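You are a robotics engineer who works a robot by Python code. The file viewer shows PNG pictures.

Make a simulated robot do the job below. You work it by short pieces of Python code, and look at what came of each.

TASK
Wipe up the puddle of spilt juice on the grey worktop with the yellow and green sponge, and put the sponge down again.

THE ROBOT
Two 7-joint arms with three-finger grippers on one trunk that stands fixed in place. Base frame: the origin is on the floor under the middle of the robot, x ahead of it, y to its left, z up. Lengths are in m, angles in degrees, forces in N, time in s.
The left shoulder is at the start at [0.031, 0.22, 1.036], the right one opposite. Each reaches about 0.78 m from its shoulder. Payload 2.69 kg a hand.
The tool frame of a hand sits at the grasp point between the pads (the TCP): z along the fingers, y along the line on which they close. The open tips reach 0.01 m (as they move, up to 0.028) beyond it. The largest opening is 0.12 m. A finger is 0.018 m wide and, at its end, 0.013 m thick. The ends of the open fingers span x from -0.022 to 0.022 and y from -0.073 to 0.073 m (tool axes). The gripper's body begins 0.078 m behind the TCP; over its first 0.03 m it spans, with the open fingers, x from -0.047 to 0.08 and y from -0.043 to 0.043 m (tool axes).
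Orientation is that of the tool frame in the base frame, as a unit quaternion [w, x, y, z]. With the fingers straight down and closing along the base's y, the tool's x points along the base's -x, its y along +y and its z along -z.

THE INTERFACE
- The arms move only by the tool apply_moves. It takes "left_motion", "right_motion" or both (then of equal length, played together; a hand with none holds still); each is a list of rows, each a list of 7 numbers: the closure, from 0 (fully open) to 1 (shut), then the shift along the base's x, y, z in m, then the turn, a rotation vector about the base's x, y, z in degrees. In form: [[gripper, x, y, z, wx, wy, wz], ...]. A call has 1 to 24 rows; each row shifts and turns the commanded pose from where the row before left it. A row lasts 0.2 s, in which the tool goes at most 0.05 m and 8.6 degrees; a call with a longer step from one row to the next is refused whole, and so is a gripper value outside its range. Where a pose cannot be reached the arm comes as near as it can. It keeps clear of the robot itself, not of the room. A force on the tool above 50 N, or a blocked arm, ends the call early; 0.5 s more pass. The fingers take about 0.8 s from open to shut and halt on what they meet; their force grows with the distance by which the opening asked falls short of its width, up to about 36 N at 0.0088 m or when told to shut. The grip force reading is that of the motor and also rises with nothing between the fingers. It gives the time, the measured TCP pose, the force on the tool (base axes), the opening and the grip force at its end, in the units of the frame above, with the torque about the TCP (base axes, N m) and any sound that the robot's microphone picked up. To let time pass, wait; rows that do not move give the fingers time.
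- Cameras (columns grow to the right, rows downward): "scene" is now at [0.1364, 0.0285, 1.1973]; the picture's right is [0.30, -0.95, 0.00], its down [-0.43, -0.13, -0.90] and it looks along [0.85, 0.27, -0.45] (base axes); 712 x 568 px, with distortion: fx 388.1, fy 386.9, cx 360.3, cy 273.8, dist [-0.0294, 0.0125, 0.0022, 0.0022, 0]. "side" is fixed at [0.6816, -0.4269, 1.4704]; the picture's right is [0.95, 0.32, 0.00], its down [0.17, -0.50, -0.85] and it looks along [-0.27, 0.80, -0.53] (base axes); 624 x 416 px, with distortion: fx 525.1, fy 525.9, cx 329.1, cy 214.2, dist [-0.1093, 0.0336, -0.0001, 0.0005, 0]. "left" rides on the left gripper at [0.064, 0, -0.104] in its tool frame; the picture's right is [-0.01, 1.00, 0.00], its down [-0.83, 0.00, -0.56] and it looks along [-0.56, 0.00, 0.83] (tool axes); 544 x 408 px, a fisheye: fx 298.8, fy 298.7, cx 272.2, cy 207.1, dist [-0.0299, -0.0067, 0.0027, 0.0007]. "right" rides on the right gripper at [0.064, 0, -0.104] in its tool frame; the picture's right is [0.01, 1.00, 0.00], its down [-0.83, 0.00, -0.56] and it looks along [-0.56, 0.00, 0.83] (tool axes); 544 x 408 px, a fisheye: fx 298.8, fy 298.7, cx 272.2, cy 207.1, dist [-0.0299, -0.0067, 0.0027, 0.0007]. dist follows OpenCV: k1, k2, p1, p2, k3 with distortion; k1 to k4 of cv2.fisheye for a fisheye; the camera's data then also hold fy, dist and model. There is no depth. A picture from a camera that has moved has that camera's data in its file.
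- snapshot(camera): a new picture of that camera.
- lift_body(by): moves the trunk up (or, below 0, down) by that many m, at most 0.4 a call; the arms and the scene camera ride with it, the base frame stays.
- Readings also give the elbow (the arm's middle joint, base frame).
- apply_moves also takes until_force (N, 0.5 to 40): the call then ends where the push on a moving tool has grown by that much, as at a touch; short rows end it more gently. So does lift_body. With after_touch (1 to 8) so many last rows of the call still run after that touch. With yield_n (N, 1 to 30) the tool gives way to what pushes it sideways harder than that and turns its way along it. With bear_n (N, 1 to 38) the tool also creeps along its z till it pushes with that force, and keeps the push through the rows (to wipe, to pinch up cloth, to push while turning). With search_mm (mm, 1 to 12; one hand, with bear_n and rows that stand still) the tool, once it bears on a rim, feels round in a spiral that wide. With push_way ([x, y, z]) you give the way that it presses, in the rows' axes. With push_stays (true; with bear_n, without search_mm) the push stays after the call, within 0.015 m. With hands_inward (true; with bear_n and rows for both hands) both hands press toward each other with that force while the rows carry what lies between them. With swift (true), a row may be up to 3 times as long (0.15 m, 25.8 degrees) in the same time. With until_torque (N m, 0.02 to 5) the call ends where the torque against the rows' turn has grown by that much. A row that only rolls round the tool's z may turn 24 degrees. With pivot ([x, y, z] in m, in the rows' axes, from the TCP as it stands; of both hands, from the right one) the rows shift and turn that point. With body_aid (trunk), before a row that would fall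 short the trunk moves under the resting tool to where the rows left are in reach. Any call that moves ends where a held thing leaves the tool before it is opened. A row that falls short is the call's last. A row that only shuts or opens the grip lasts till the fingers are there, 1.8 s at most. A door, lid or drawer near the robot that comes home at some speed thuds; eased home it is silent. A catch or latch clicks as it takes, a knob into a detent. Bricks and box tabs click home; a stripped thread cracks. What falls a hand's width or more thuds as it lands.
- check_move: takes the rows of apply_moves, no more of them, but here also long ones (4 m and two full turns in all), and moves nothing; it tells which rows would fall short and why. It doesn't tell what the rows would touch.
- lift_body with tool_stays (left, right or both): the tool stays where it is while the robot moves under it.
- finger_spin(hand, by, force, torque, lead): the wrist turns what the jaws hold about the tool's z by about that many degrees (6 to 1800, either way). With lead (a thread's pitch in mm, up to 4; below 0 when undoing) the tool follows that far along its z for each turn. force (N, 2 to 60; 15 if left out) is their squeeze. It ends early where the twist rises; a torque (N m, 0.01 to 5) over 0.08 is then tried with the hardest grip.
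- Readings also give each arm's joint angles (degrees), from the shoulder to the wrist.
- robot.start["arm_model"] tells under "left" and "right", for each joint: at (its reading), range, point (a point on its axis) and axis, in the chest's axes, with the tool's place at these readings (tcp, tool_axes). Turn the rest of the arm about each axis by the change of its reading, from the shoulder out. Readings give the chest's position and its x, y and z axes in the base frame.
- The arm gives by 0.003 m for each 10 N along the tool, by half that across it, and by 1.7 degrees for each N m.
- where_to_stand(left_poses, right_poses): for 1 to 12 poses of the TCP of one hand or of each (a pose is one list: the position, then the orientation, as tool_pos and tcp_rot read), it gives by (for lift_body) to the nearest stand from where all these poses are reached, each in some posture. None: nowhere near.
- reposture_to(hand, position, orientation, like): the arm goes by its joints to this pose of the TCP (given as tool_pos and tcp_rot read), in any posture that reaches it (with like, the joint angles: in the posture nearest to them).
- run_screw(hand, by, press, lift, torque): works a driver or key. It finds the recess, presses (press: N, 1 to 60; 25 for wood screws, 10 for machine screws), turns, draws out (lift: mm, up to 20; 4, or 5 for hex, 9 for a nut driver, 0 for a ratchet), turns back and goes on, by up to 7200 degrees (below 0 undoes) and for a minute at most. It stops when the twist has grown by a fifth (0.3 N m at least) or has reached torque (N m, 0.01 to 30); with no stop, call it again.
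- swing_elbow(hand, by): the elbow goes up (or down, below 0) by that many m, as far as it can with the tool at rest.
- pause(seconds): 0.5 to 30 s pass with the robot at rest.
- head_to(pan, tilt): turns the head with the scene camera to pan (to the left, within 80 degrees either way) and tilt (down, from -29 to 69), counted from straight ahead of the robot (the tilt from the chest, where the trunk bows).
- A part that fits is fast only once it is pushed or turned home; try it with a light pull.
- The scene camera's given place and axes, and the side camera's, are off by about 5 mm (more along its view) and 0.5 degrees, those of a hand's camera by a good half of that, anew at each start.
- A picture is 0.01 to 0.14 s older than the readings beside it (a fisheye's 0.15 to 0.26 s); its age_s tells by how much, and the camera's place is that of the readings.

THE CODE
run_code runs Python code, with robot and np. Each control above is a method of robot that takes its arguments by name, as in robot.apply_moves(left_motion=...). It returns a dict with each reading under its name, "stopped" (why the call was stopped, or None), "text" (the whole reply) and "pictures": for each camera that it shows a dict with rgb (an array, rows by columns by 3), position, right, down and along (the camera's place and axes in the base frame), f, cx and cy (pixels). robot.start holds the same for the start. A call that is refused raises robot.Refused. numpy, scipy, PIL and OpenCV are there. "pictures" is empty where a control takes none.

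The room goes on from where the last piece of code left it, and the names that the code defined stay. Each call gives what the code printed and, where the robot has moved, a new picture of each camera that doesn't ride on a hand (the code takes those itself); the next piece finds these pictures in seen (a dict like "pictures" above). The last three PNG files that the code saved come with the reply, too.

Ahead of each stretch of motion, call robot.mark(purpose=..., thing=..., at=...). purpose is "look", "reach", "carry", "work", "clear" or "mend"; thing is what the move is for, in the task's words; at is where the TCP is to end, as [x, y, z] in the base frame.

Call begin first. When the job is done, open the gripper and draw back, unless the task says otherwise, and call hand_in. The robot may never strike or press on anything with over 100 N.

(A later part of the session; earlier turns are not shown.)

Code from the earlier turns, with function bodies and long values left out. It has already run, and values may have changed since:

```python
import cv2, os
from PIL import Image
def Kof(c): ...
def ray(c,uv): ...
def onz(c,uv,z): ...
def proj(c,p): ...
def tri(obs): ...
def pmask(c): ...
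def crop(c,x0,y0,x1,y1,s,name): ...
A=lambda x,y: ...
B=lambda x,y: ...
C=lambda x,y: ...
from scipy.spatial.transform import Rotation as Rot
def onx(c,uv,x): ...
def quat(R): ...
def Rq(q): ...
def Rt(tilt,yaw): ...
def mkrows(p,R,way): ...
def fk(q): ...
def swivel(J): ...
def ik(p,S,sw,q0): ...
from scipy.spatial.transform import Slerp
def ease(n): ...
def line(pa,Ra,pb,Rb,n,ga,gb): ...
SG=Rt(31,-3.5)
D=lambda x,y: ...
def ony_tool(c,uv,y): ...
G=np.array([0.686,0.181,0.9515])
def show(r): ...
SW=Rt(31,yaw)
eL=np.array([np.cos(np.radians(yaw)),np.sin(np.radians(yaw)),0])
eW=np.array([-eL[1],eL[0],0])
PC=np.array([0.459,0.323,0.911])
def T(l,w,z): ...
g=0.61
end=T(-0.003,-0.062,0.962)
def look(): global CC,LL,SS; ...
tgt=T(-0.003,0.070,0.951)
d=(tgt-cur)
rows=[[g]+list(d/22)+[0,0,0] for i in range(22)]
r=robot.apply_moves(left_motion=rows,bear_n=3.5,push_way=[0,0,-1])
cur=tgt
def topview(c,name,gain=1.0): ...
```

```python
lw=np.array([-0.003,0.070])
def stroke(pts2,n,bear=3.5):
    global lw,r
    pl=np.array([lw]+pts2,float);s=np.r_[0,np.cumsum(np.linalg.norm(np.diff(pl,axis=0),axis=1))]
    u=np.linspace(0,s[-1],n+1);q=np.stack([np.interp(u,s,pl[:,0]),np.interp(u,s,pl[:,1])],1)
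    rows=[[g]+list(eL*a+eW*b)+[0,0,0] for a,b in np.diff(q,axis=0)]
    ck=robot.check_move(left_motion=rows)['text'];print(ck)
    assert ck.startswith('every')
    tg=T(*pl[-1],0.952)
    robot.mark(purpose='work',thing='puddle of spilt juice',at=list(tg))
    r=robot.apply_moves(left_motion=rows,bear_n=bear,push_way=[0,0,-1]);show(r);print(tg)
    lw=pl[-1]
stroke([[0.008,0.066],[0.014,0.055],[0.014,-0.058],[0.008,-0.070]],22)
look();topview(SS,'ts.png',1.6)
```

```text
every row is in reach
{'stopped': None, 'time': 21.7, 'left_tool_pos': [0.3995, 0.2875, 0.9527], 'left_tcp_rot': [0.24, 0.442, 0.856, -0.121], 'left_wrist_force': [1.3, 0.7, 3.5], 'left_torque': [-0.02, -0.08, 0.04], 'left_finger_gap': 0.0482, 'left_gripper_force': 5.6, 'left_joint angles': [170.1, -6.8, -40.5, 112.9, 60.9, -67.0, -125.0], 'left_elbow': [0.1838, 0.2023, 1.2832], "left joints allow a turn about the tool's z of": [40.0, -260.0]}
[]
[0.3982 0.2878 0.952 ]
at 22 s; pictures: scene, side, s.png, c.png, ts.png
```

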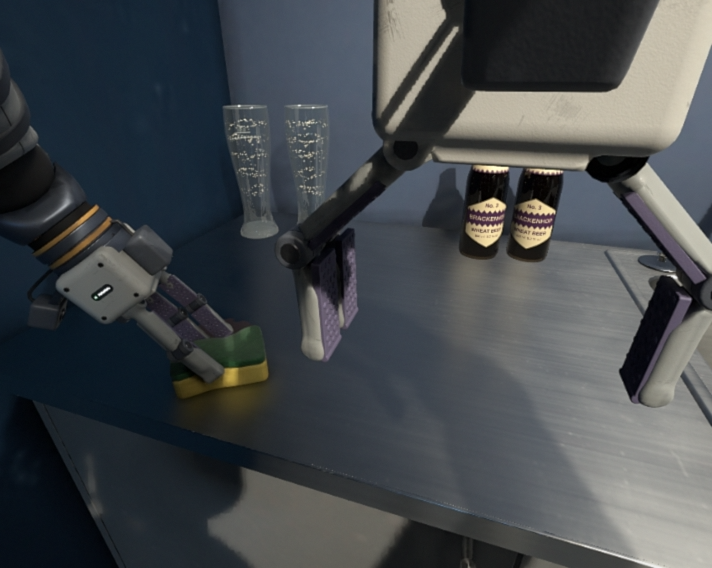

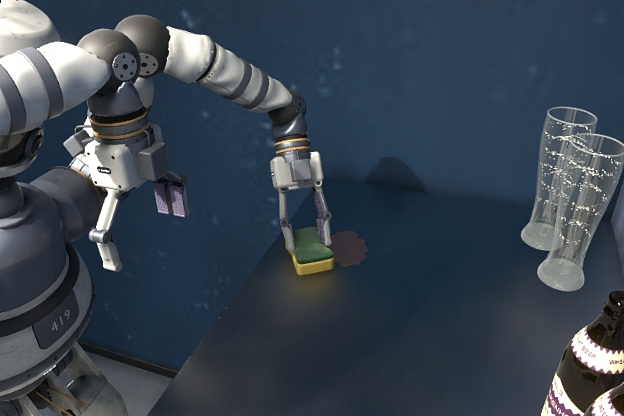

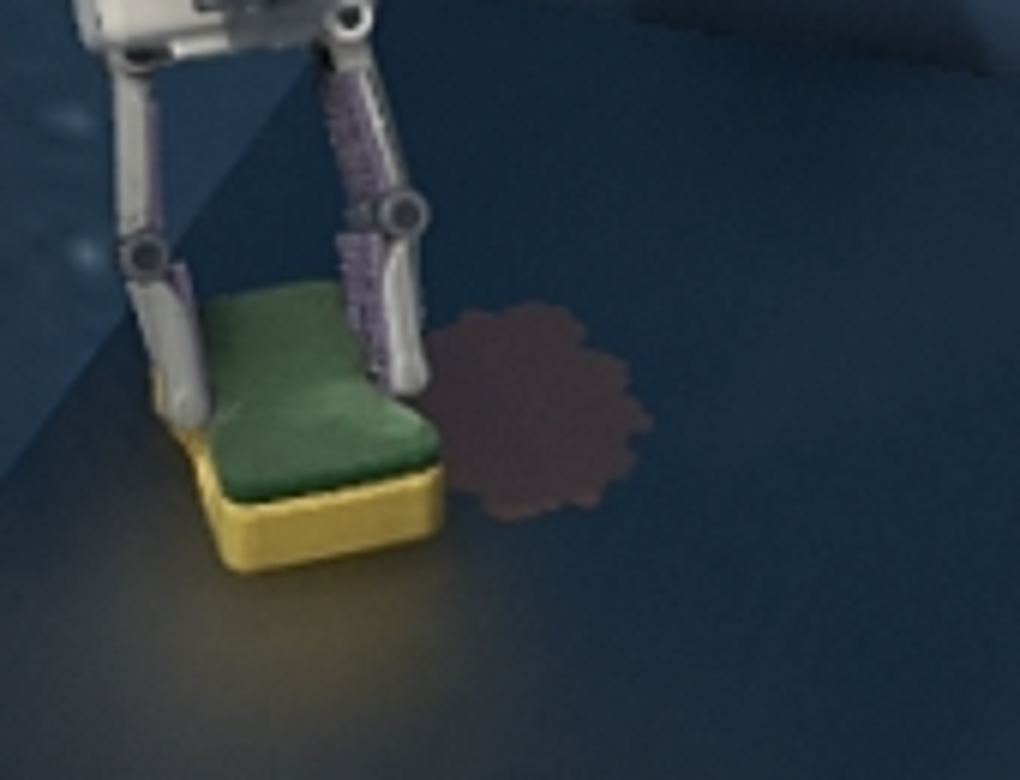

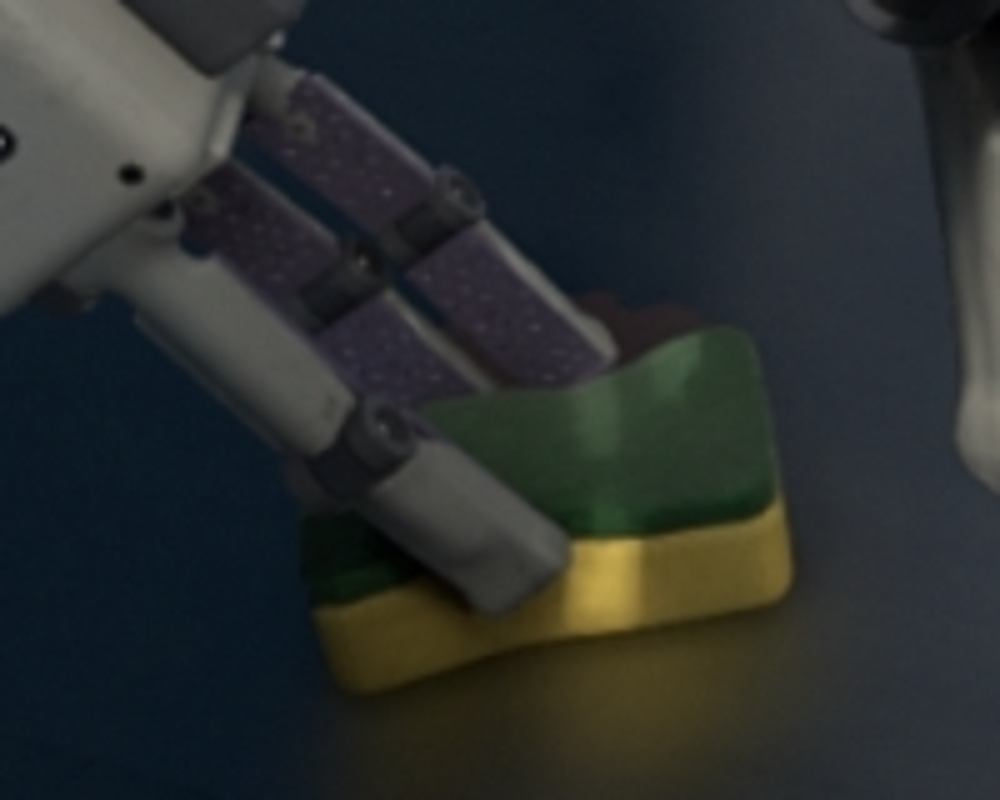

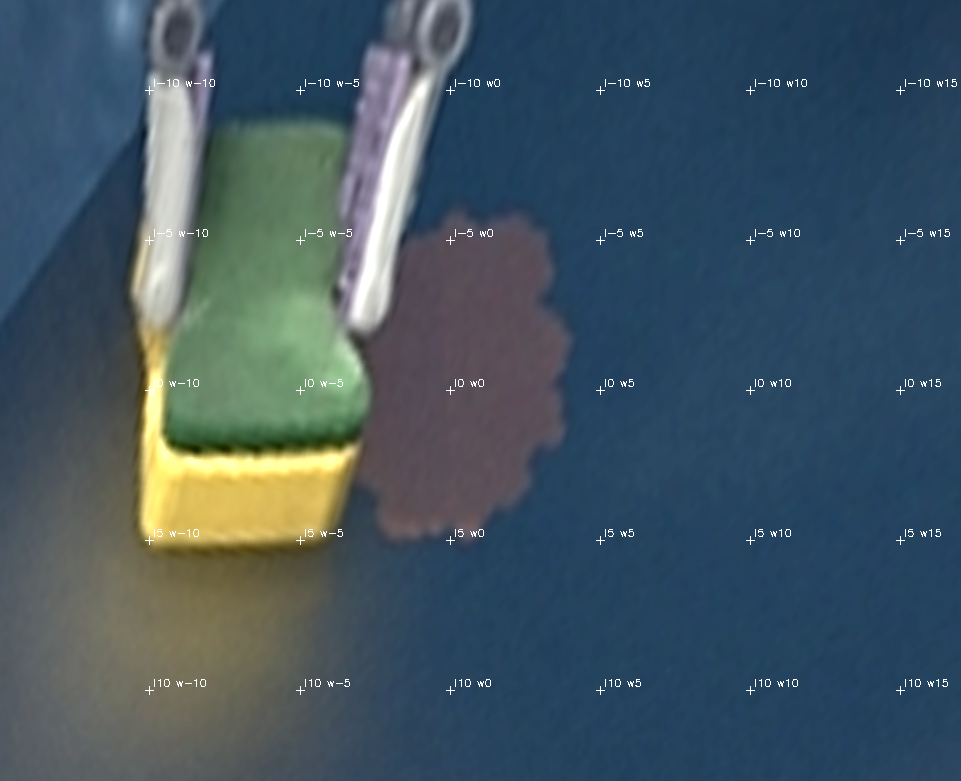

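```python
def col(c):
    out=[]
    for l,w in [(0,0),(-0.04,0.01),(0.035,-0.005),(0,-0.025),(-0.08,0.0),(0.07,0)]:
        u=proj(c,PC+eL*l+eW*w)[0].round().astype(int);out.append(c['rgb'][u[1]-1:u[1]+2,u[0]-2:u[0]+3].reshape(-1,3).mean(0).round())
    return np.array(out)
print(col(SS))
stroke([[-0.008,-0.068],[-0.018,-0.055],[-0.018,0.060],[-0.010,0.074]],22)
look();topview(SS,'ts.png',1.6);print(col(SS))
```

```text
[[56. 49. 55.]
 [55. 49. 55.]
 [57. 50. 55.]
 [57. 59. 56.]
 [20. 39. 57.]
 [24. 42. 58.]]
every row is in reach
{'stopped': None, 'time': 26.6, 'left_tool_pos': [0.5048, 0.3849, 0.9511], 'left_tcp_rot': [0.235, 0.445, 0.855, -0.123], 'left_wrist_force': [-1.2, 0.2, 3.7], 'left_torque': [-0.01, 0.03, 0.0], 'left_finger_gap': 0.0477, 'left_gripper_force': 5.2, 'left_joint angles': [150.9, 12.2, -40.5, 68.2, 53.7, -77.7, -109.6], 'left_elbow': [0.2522, 0.2981, 1.2119], "left joints allow a turn about the tool's z of": [110.0, -290.0]}
[]
[0.5059 0.3851 0.952 ]
[[68. 64. 62.]
 [55. 52. 53.]
 [84. 79. 72.]
 [58. 59. 64.]
 [23. 41. 56.]
 [94. 92. 80.]]
at 27 s; pictures: scene, side, s.png, c.png, ts.png
```

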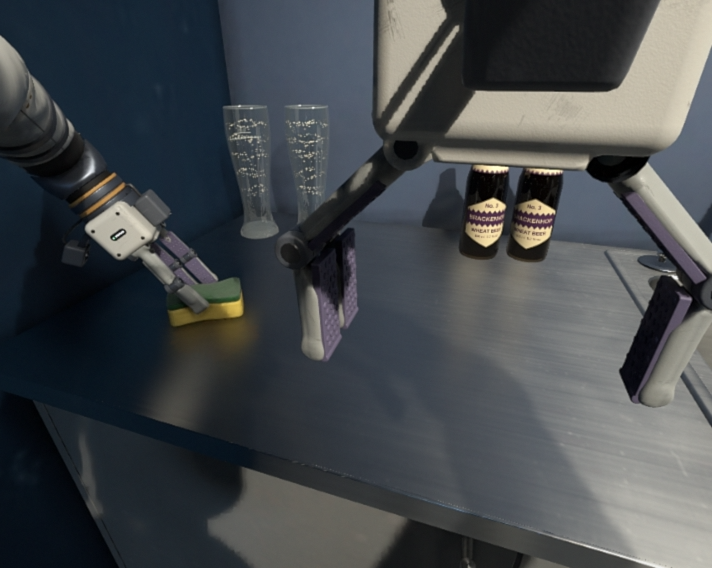

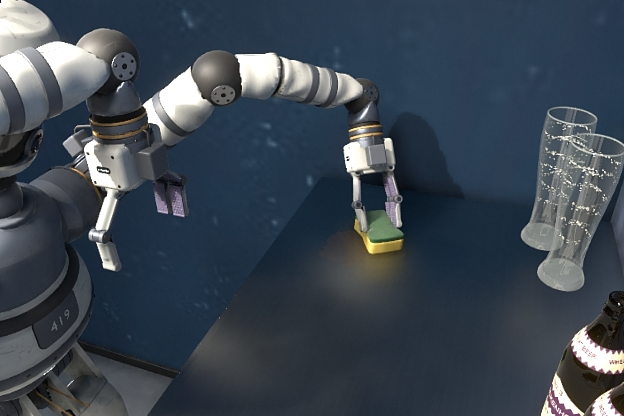

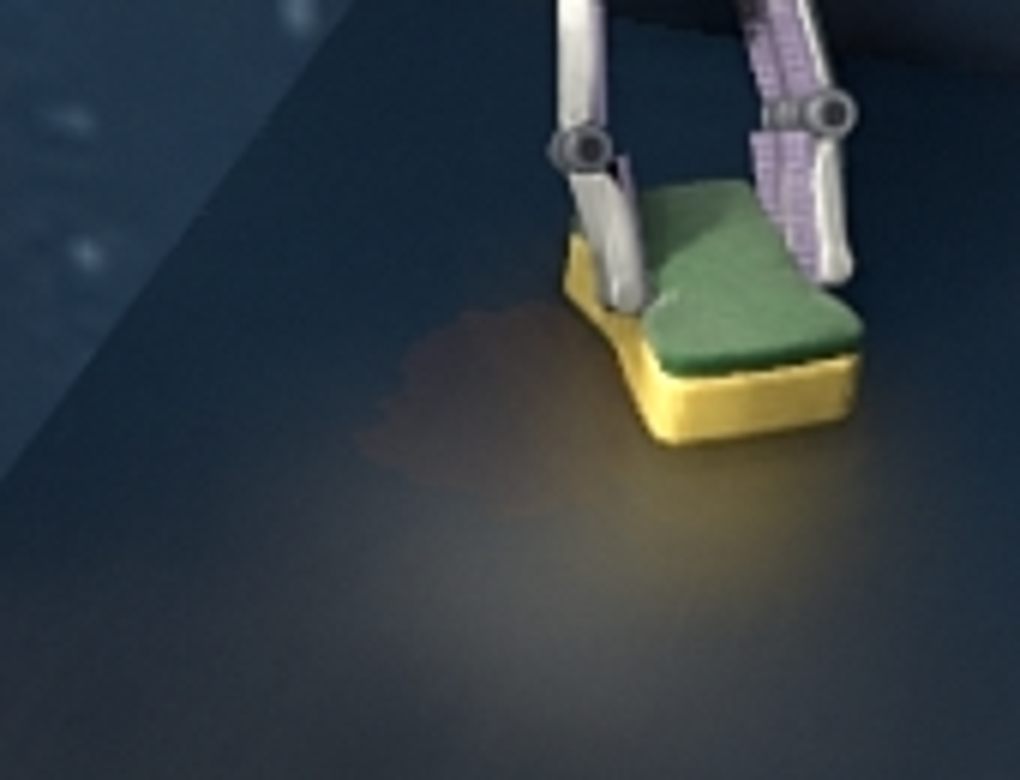

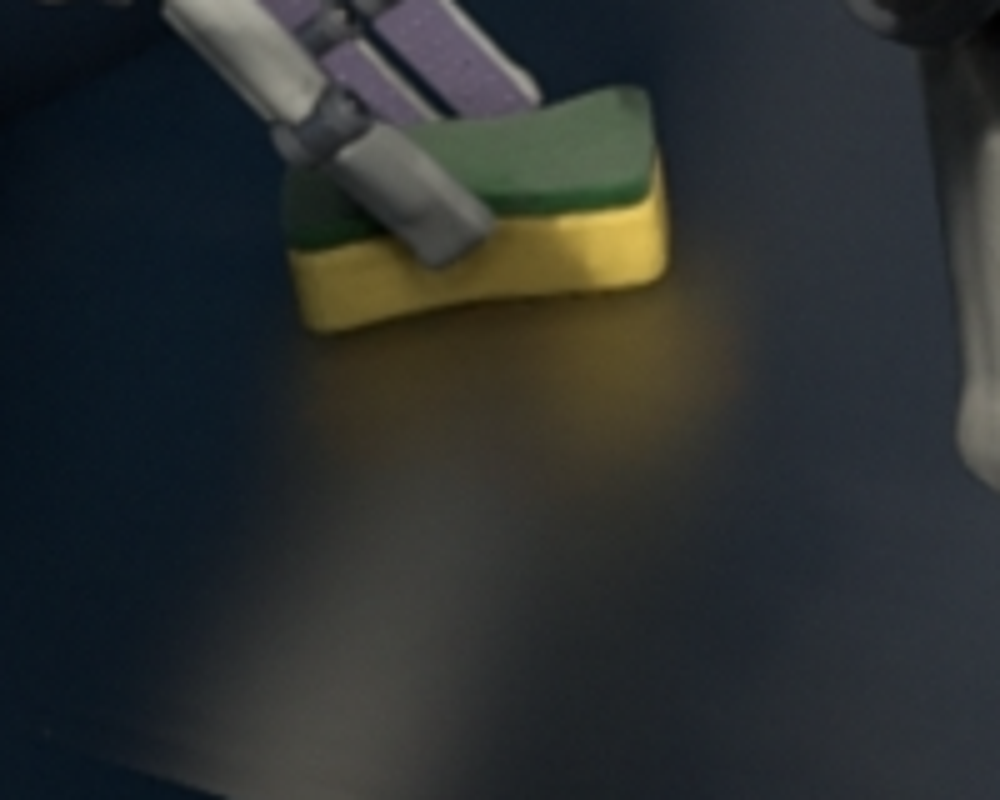

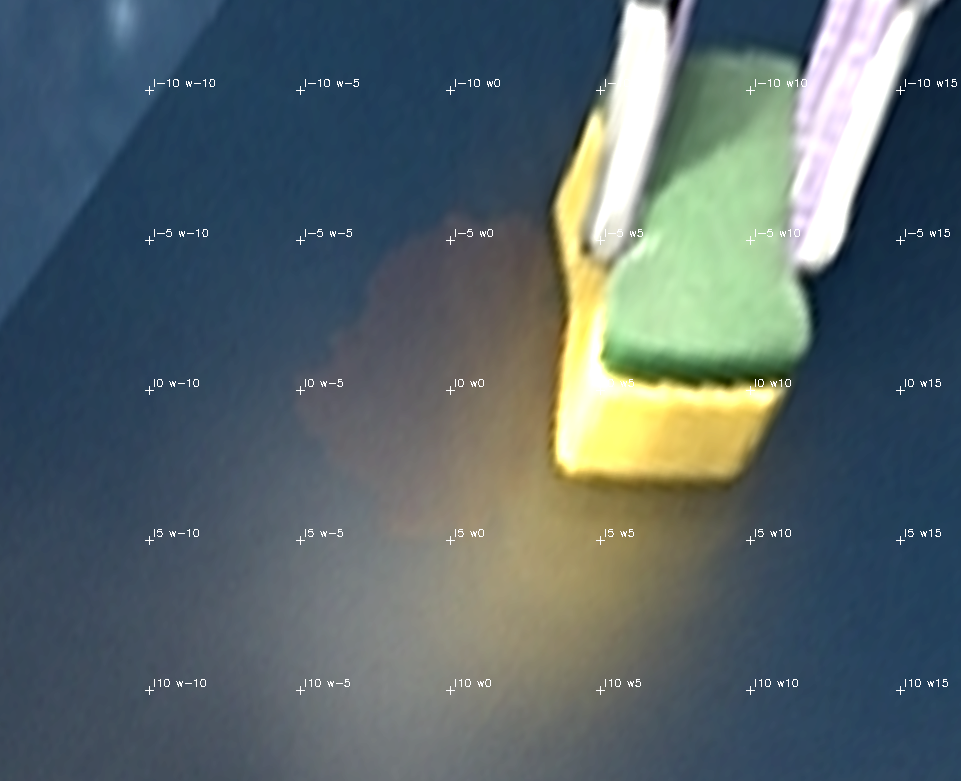

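```python
stroke([[0.004,0.068],[0.012,0.055],[0.012,-0.058],[0.004,-0.070]],22,bear=4)
look();topview(SS,'ts.png',2.2);print(col(SS))
```

```text
every row is in reach
{'stopped': None, 'time': 31.4, 'left_tool_pos': [0.3961, 0.2911, 0.9512], 'left_tcp_rot': [0.239, 0.445, 0.855, -0.12], 'left_wrist_force': [2.1, 0.0, 4.0], 'left_torque': [-0.01, -0.12, 0.0], 'left_finger_gap': 0.0483, 'left_gripper_force': 5.0, 'left_joint angles': [171.0, -5.4, -39.9, 113.1, 59.3, -65.7, -124.9], 'left_elbow': [0.1839, 0.2129, 1.2854], "left joints allow a turn about the tool's z of": [40.0, -280.0]}
[]
[0.3959 0.291  0.952 ]
[[35. 43. 57.]
 [34. 42. 56.]
 [38. 44. 57.]
 [33. 40. 50.]
 [20. 39. 57.]
 [26. 43. 59.]]
at 31 s; pictures: scene, side, s.png, c.png, ts.png
```

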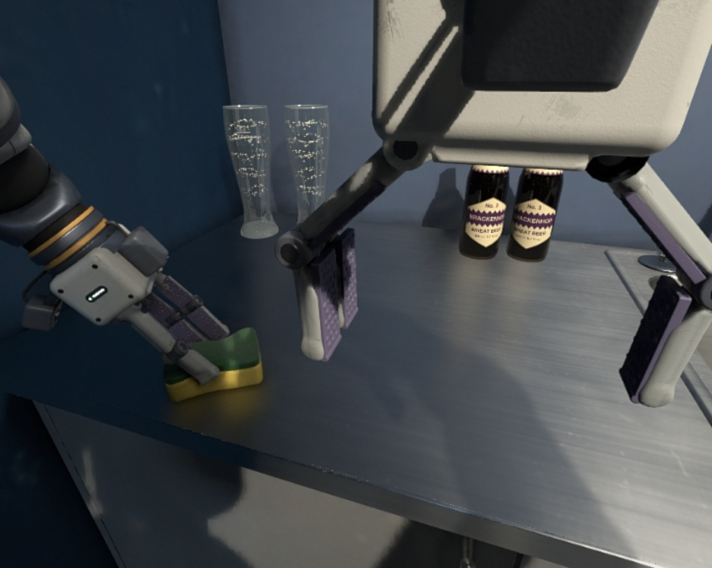

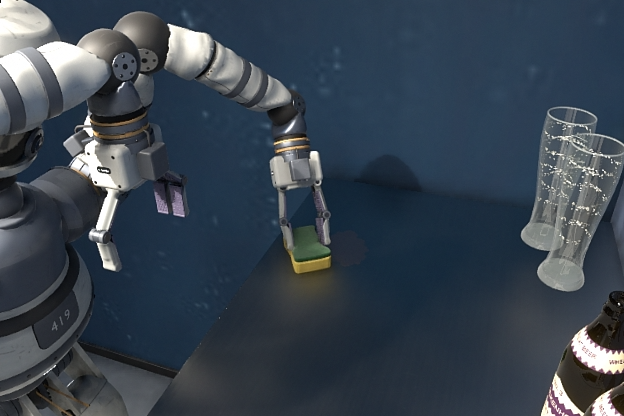

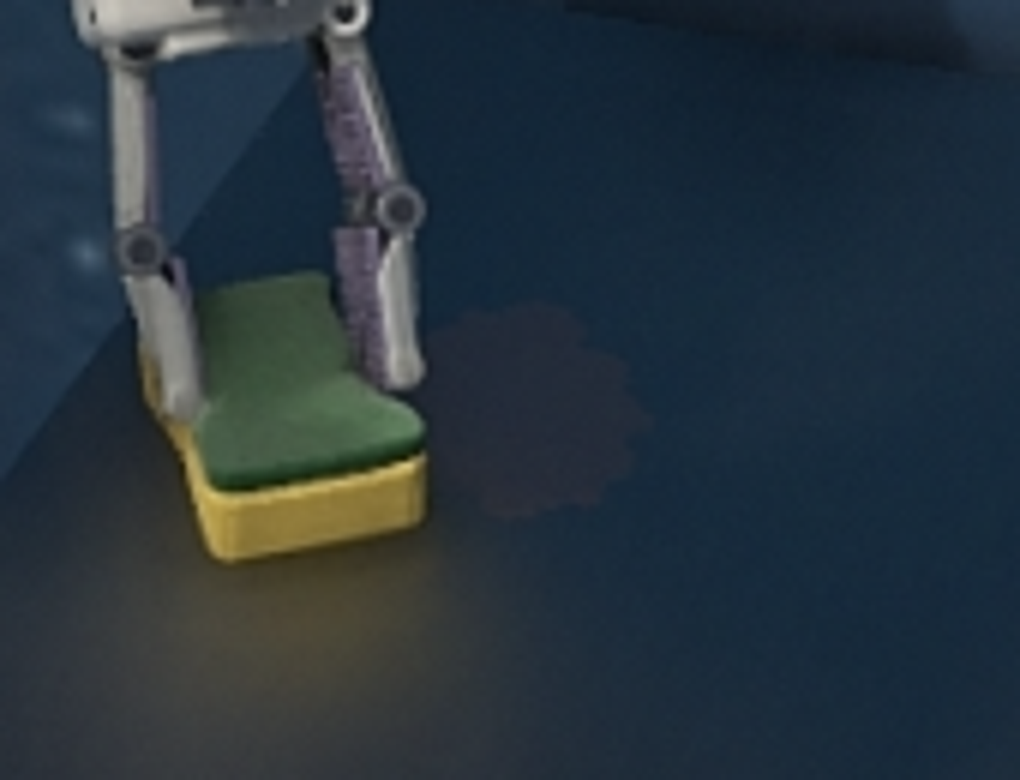

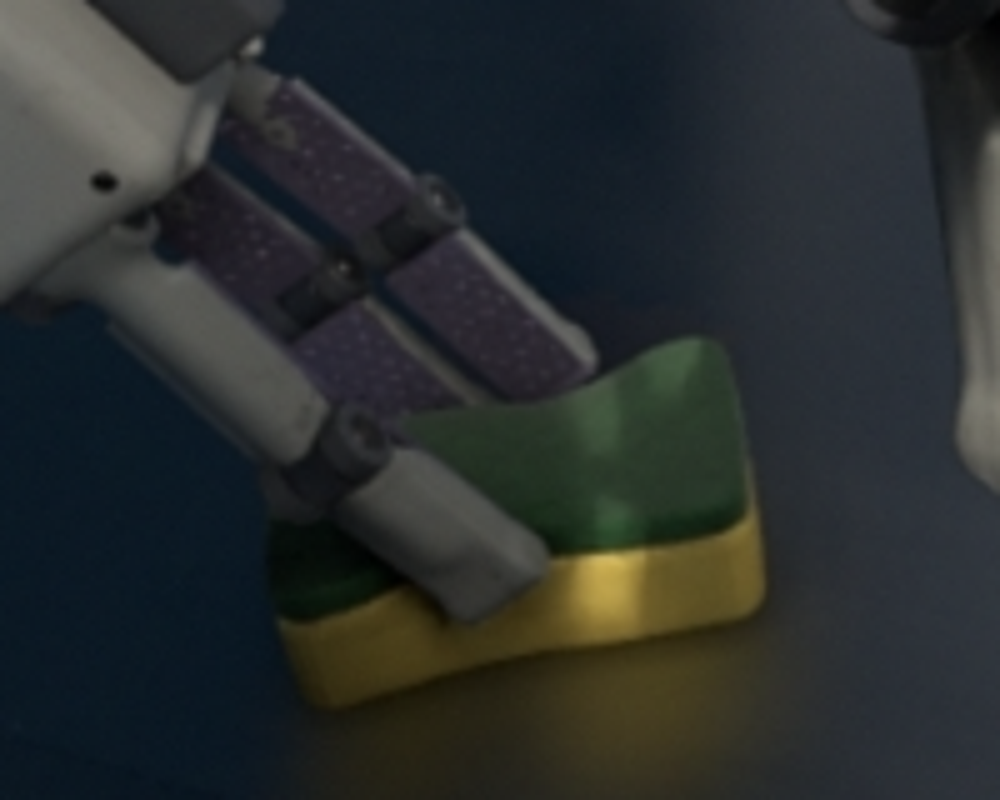

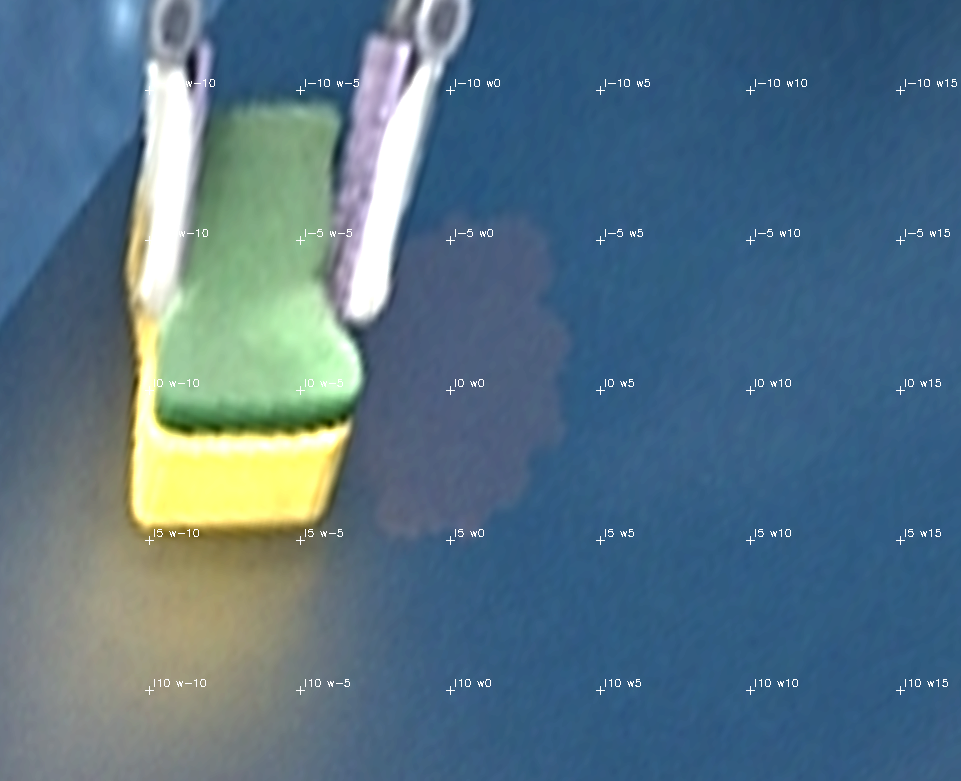

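```python
stroke([[-0.008,-0.066],[-0.014,-0.052],[-0.014,0.055],[-0.002,0.066]],18,bear=4)
stroke([[0.010,0.055],[0.010,-0.058],[0.002,-0.068]],18,bear=4)
look();topview(SS,'ts.png',2.2);print(col(SS));crop(LL,0,0,544,408,2,'l.png')
```

```text
every row is in reach
{'stopped': None, 'time': 35.5, 'left_tool_pos': [0.5019, 0.3738, 0.9518], 'left_tcp_rot': [0.235, 0.446, 0.855, -0.123], 'left_wrist_force': [-2.5, 0.4, 4.4], 'left_torque': [-0.02, -0.01, -0.04], 'left_finger_gap': 0.0483, 'left_gripper_force': 4.9, 'left_joint angles': [152.4, 10.9, -39.2, 71.4, 53.2, -75.8, -109.7], 'left_elbow': [0.2469, 0.2905, 1.2184], "left joints allow a turn about the tool's z of": [110.0, -290.0]}
[]
[0.5039 0.374  0.952 ]
every row is in reach
{'stopped': None, 'time': 39.6, 'left_tool_pos': [0.3963, 0.2954, 0.9508], 'left_tcp_rot': [0.238, 0.446, 0.854, -0.12], 'left_wrist_force': [1.8, -0.3, 3.7], 'left_torque': [-0.01, -0.09, 0.02], 'left_finger_gap': 0.0483, 'left_gripper_force': 5.1, 'left_joint angles': [170.9, -4.7, -40.0, 112.4, 58.7, -65.7, -124.6], 'left_elbow': [0.1812, 0.2159, 1.2885], "left joints allow a turn about the tool's z of": [40.0, -290.0]}
[]
[0.3964 0.2938 0.952 ]
[[22. 40. 58.]
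 [20. 40. 57.]
 [27. 42. 58.]
 [43. 64. 59.]
 [20. 39. 56.]
 [27. 44. 60.]]
at 40 s; pictures: scene, side, c.png, ts.png, l.png
```

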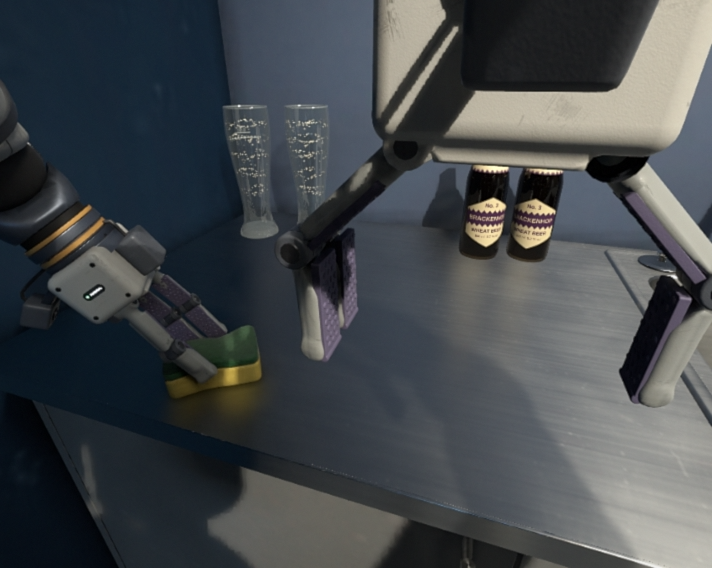

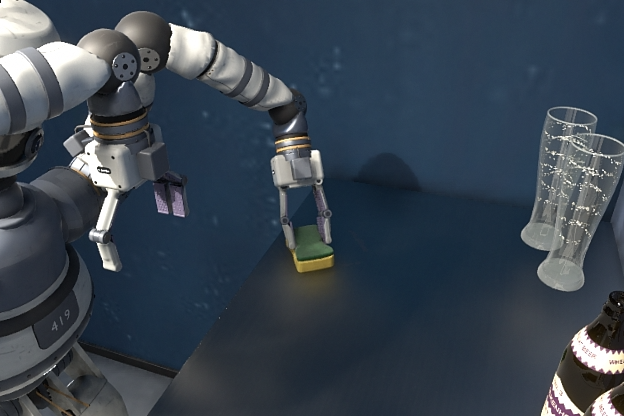

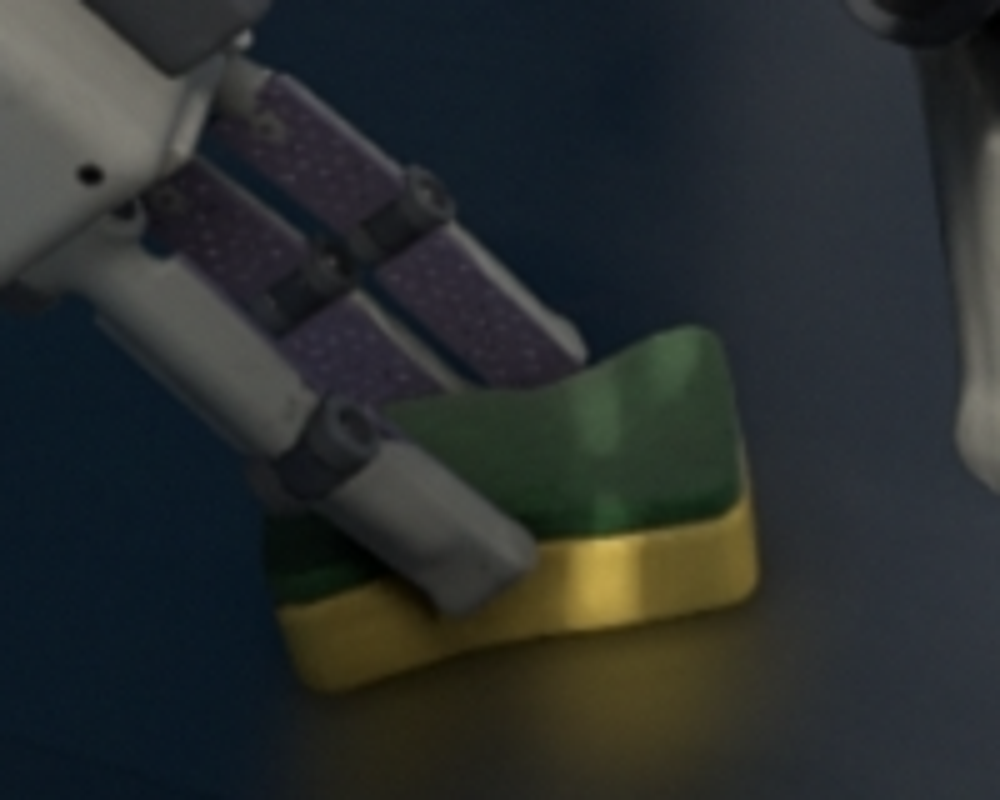

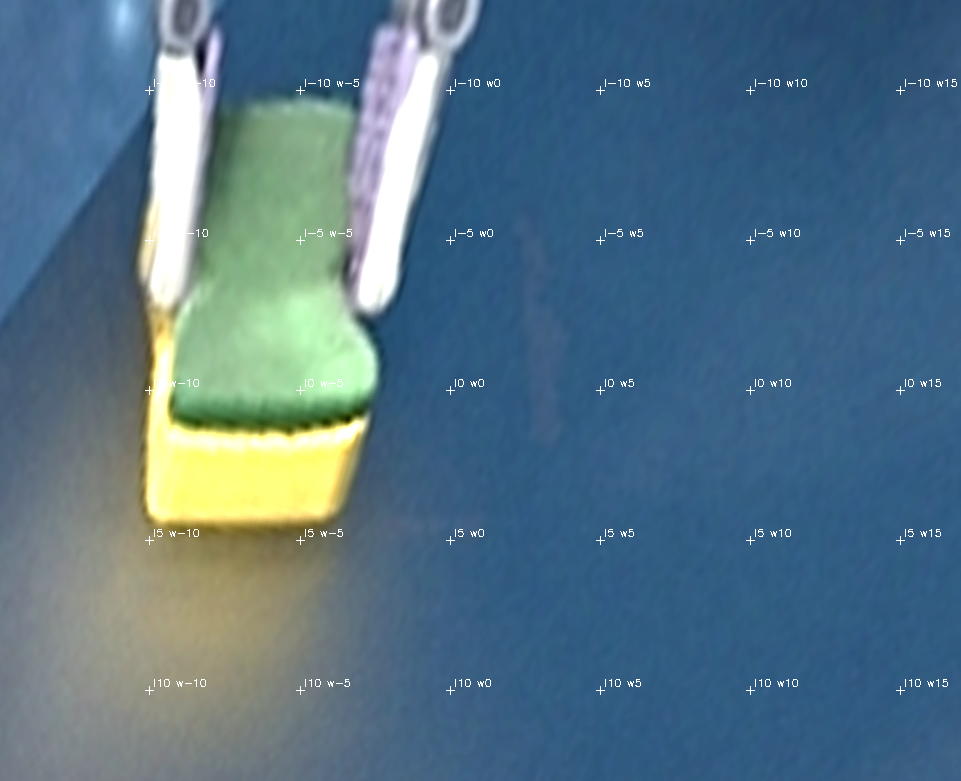

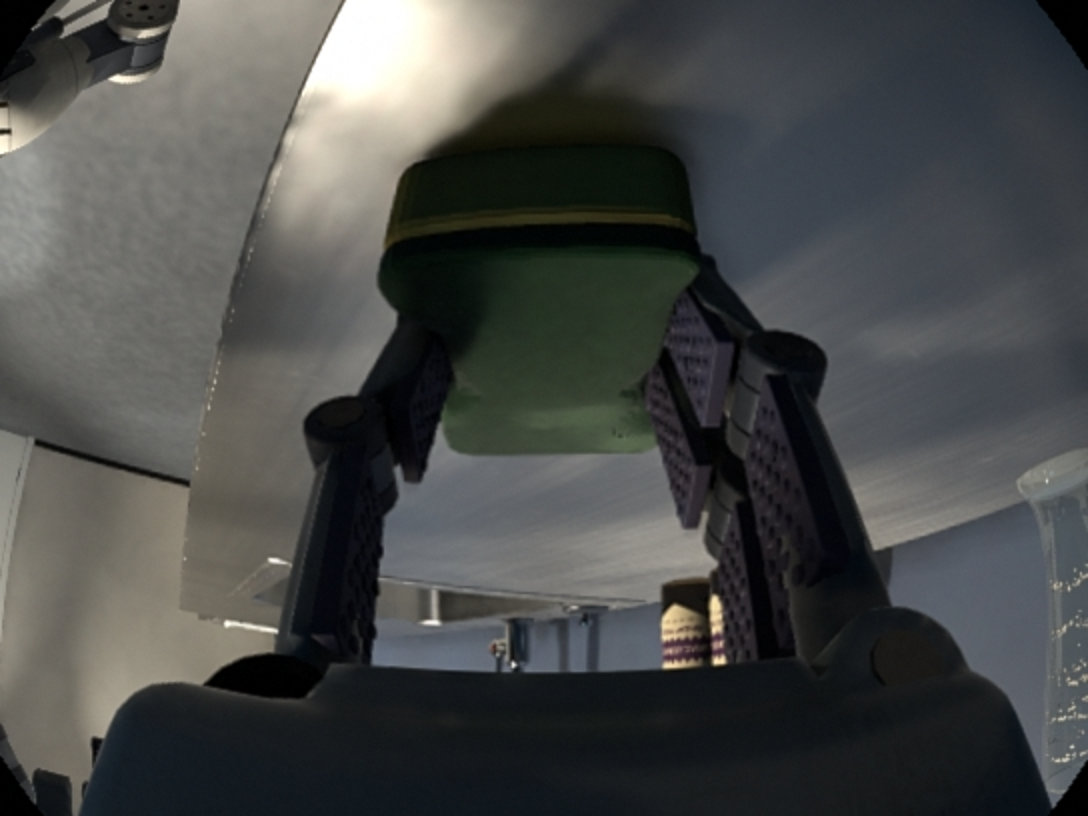

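```python
stroke([[0.012,-0.052],[0.012,0.0],[-0.016,0.018],[-0.016,0.088]],24,bear=4)
look();topview(SS,'ts.png',2.2);topview(CC,'tc.png',2.2)
```

```text
every row is in reach
{'stopped': None, 'time': 44.8, 'left_tool_pos': [0.512, 0.3985, 0.9519], 'left_tcp_rot': [0.234, 0.446, 0.855, -0.124], 'left_wrist_force': [-2.3, -1.4, 4.5], 'left_torque': [-0.1, 0.02, -0.02], 'left_finger_gap': 0.0483, 'left_gripper_force': 5.5, 'left_joint angles': [149.0, 15.5, -39.0, 62.4, 51.7, -78.9, -107.5], 'left_elbow': [0.2506, 0.3191, 1.1993], "left joints allow a turn about the tool's z of": [100.0, -280.0]}
[]
[0.5139 0.398  0.952 ]
at 45 s; pictures: scene, side, c.png, ts.png, tc.png
```

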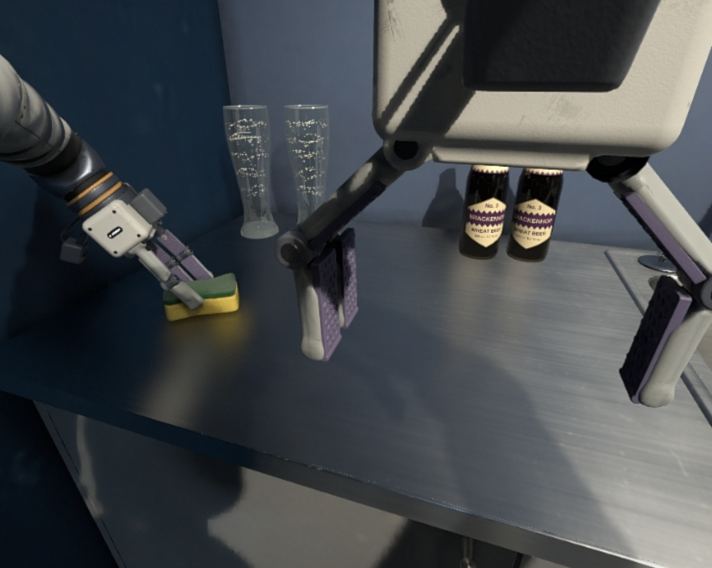

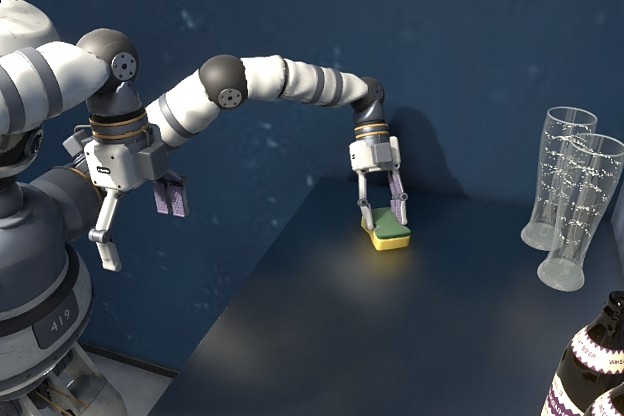

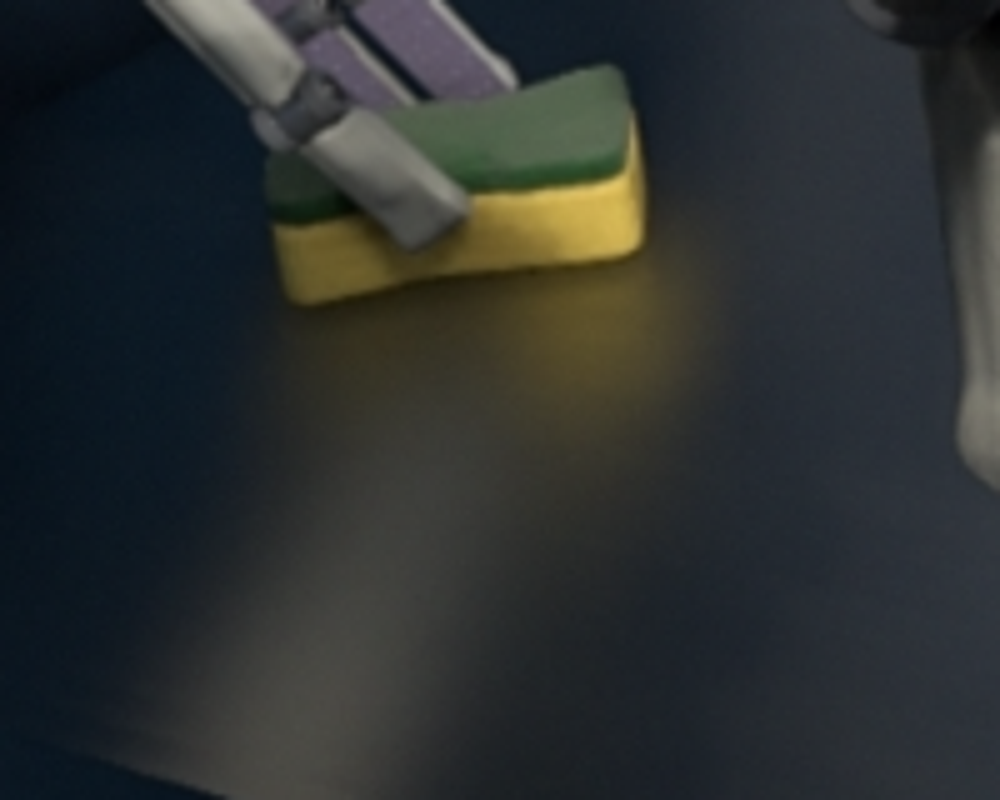

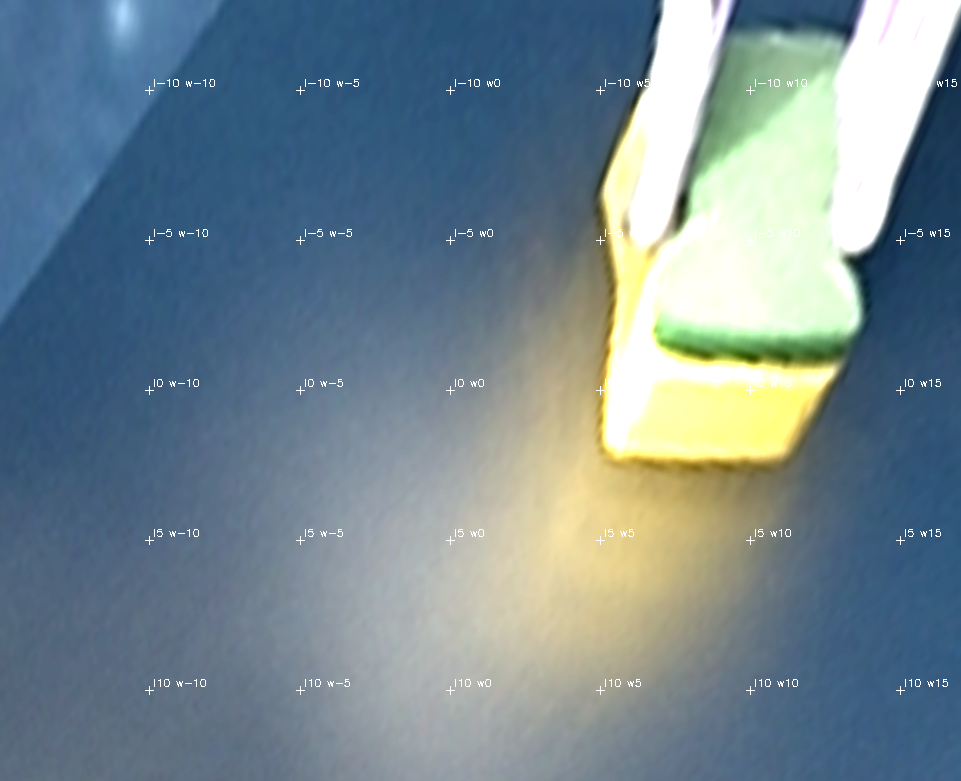

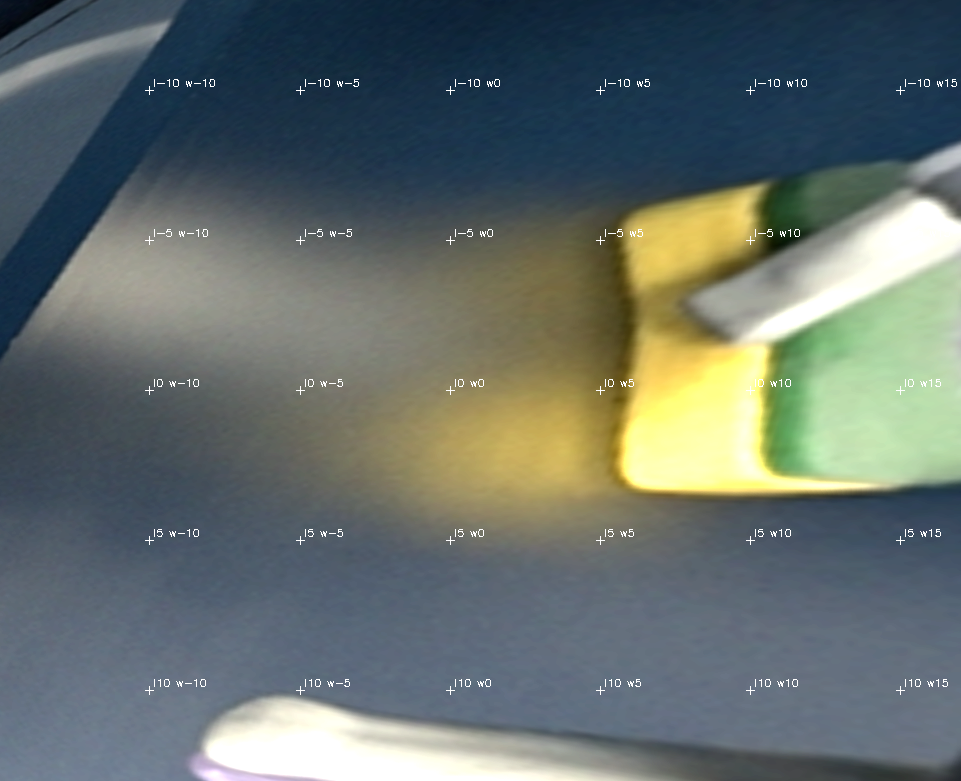

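```python
cur=T(*lw,0.9505)
way=[(g,cur+[0.001,-0.001,0.009],SW),(g,cur+[0.005,-0.006,0.023],SW)]
a=way[-1][1];end=G+[-0.003,0.001,0.018]
sl=Slerp([0,1],Rot.concatenate([SW,SG]))
for si in ease(12):
    p=a+(end-a)*si;p[2]+=0.018*max(np.sin(np.pi*si),0)**0.6
    way.append((g,p,sl(min(1,si))))
way+=[(g,G+[-0.001,0,0.010],SG),(g,G+[0,0,0.004],SG),(g,G+[0,0,0.001],SG),(g,G+[0,0,0.001],SG)]
rows=mkrows(cur,SW,way)
ck=robot.check_move(left_motion=rows)['text'];print(ck)
if ck.startswith('every'):
    robot.mark(purpose='carry',thing='yellow and green sponge',at=list(G))
    r=robot.apply_moves(left_motion=rows);show(r)
    look();topview(SS,'ts.png',2.5);topview(CC,'tc.png',2.5);crop(LL,0,0,544,408,2,'l.png')
```

```text
every row is in reach
{'stopped': None, 'time': 50.0, 'left_tool_pos': [0.6846, 0.1821, 0.954], 'left_tcp_rot': [0.27, 0.031, 0.962, -0.006], 'left_wrist_force': [-1.6, 0.3, 3.5], 'left_torque': [-0.02, -0.02, 0.02], 'left_finger_gap': 0.0483, 'left_gripper_force': 4.8, 'left_joint angles': [134.4, 2.1, 18.6, 34.9, -21.3, -52.7, 6.6], 'left_elbow': [0.302, 0.2185, 1.1432], "left joints allow a turn about the tool's z of": [190.0, -180.0]}
[]
at 50 s; pictures: scene, side, ts.png, tc.png, l.png
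```

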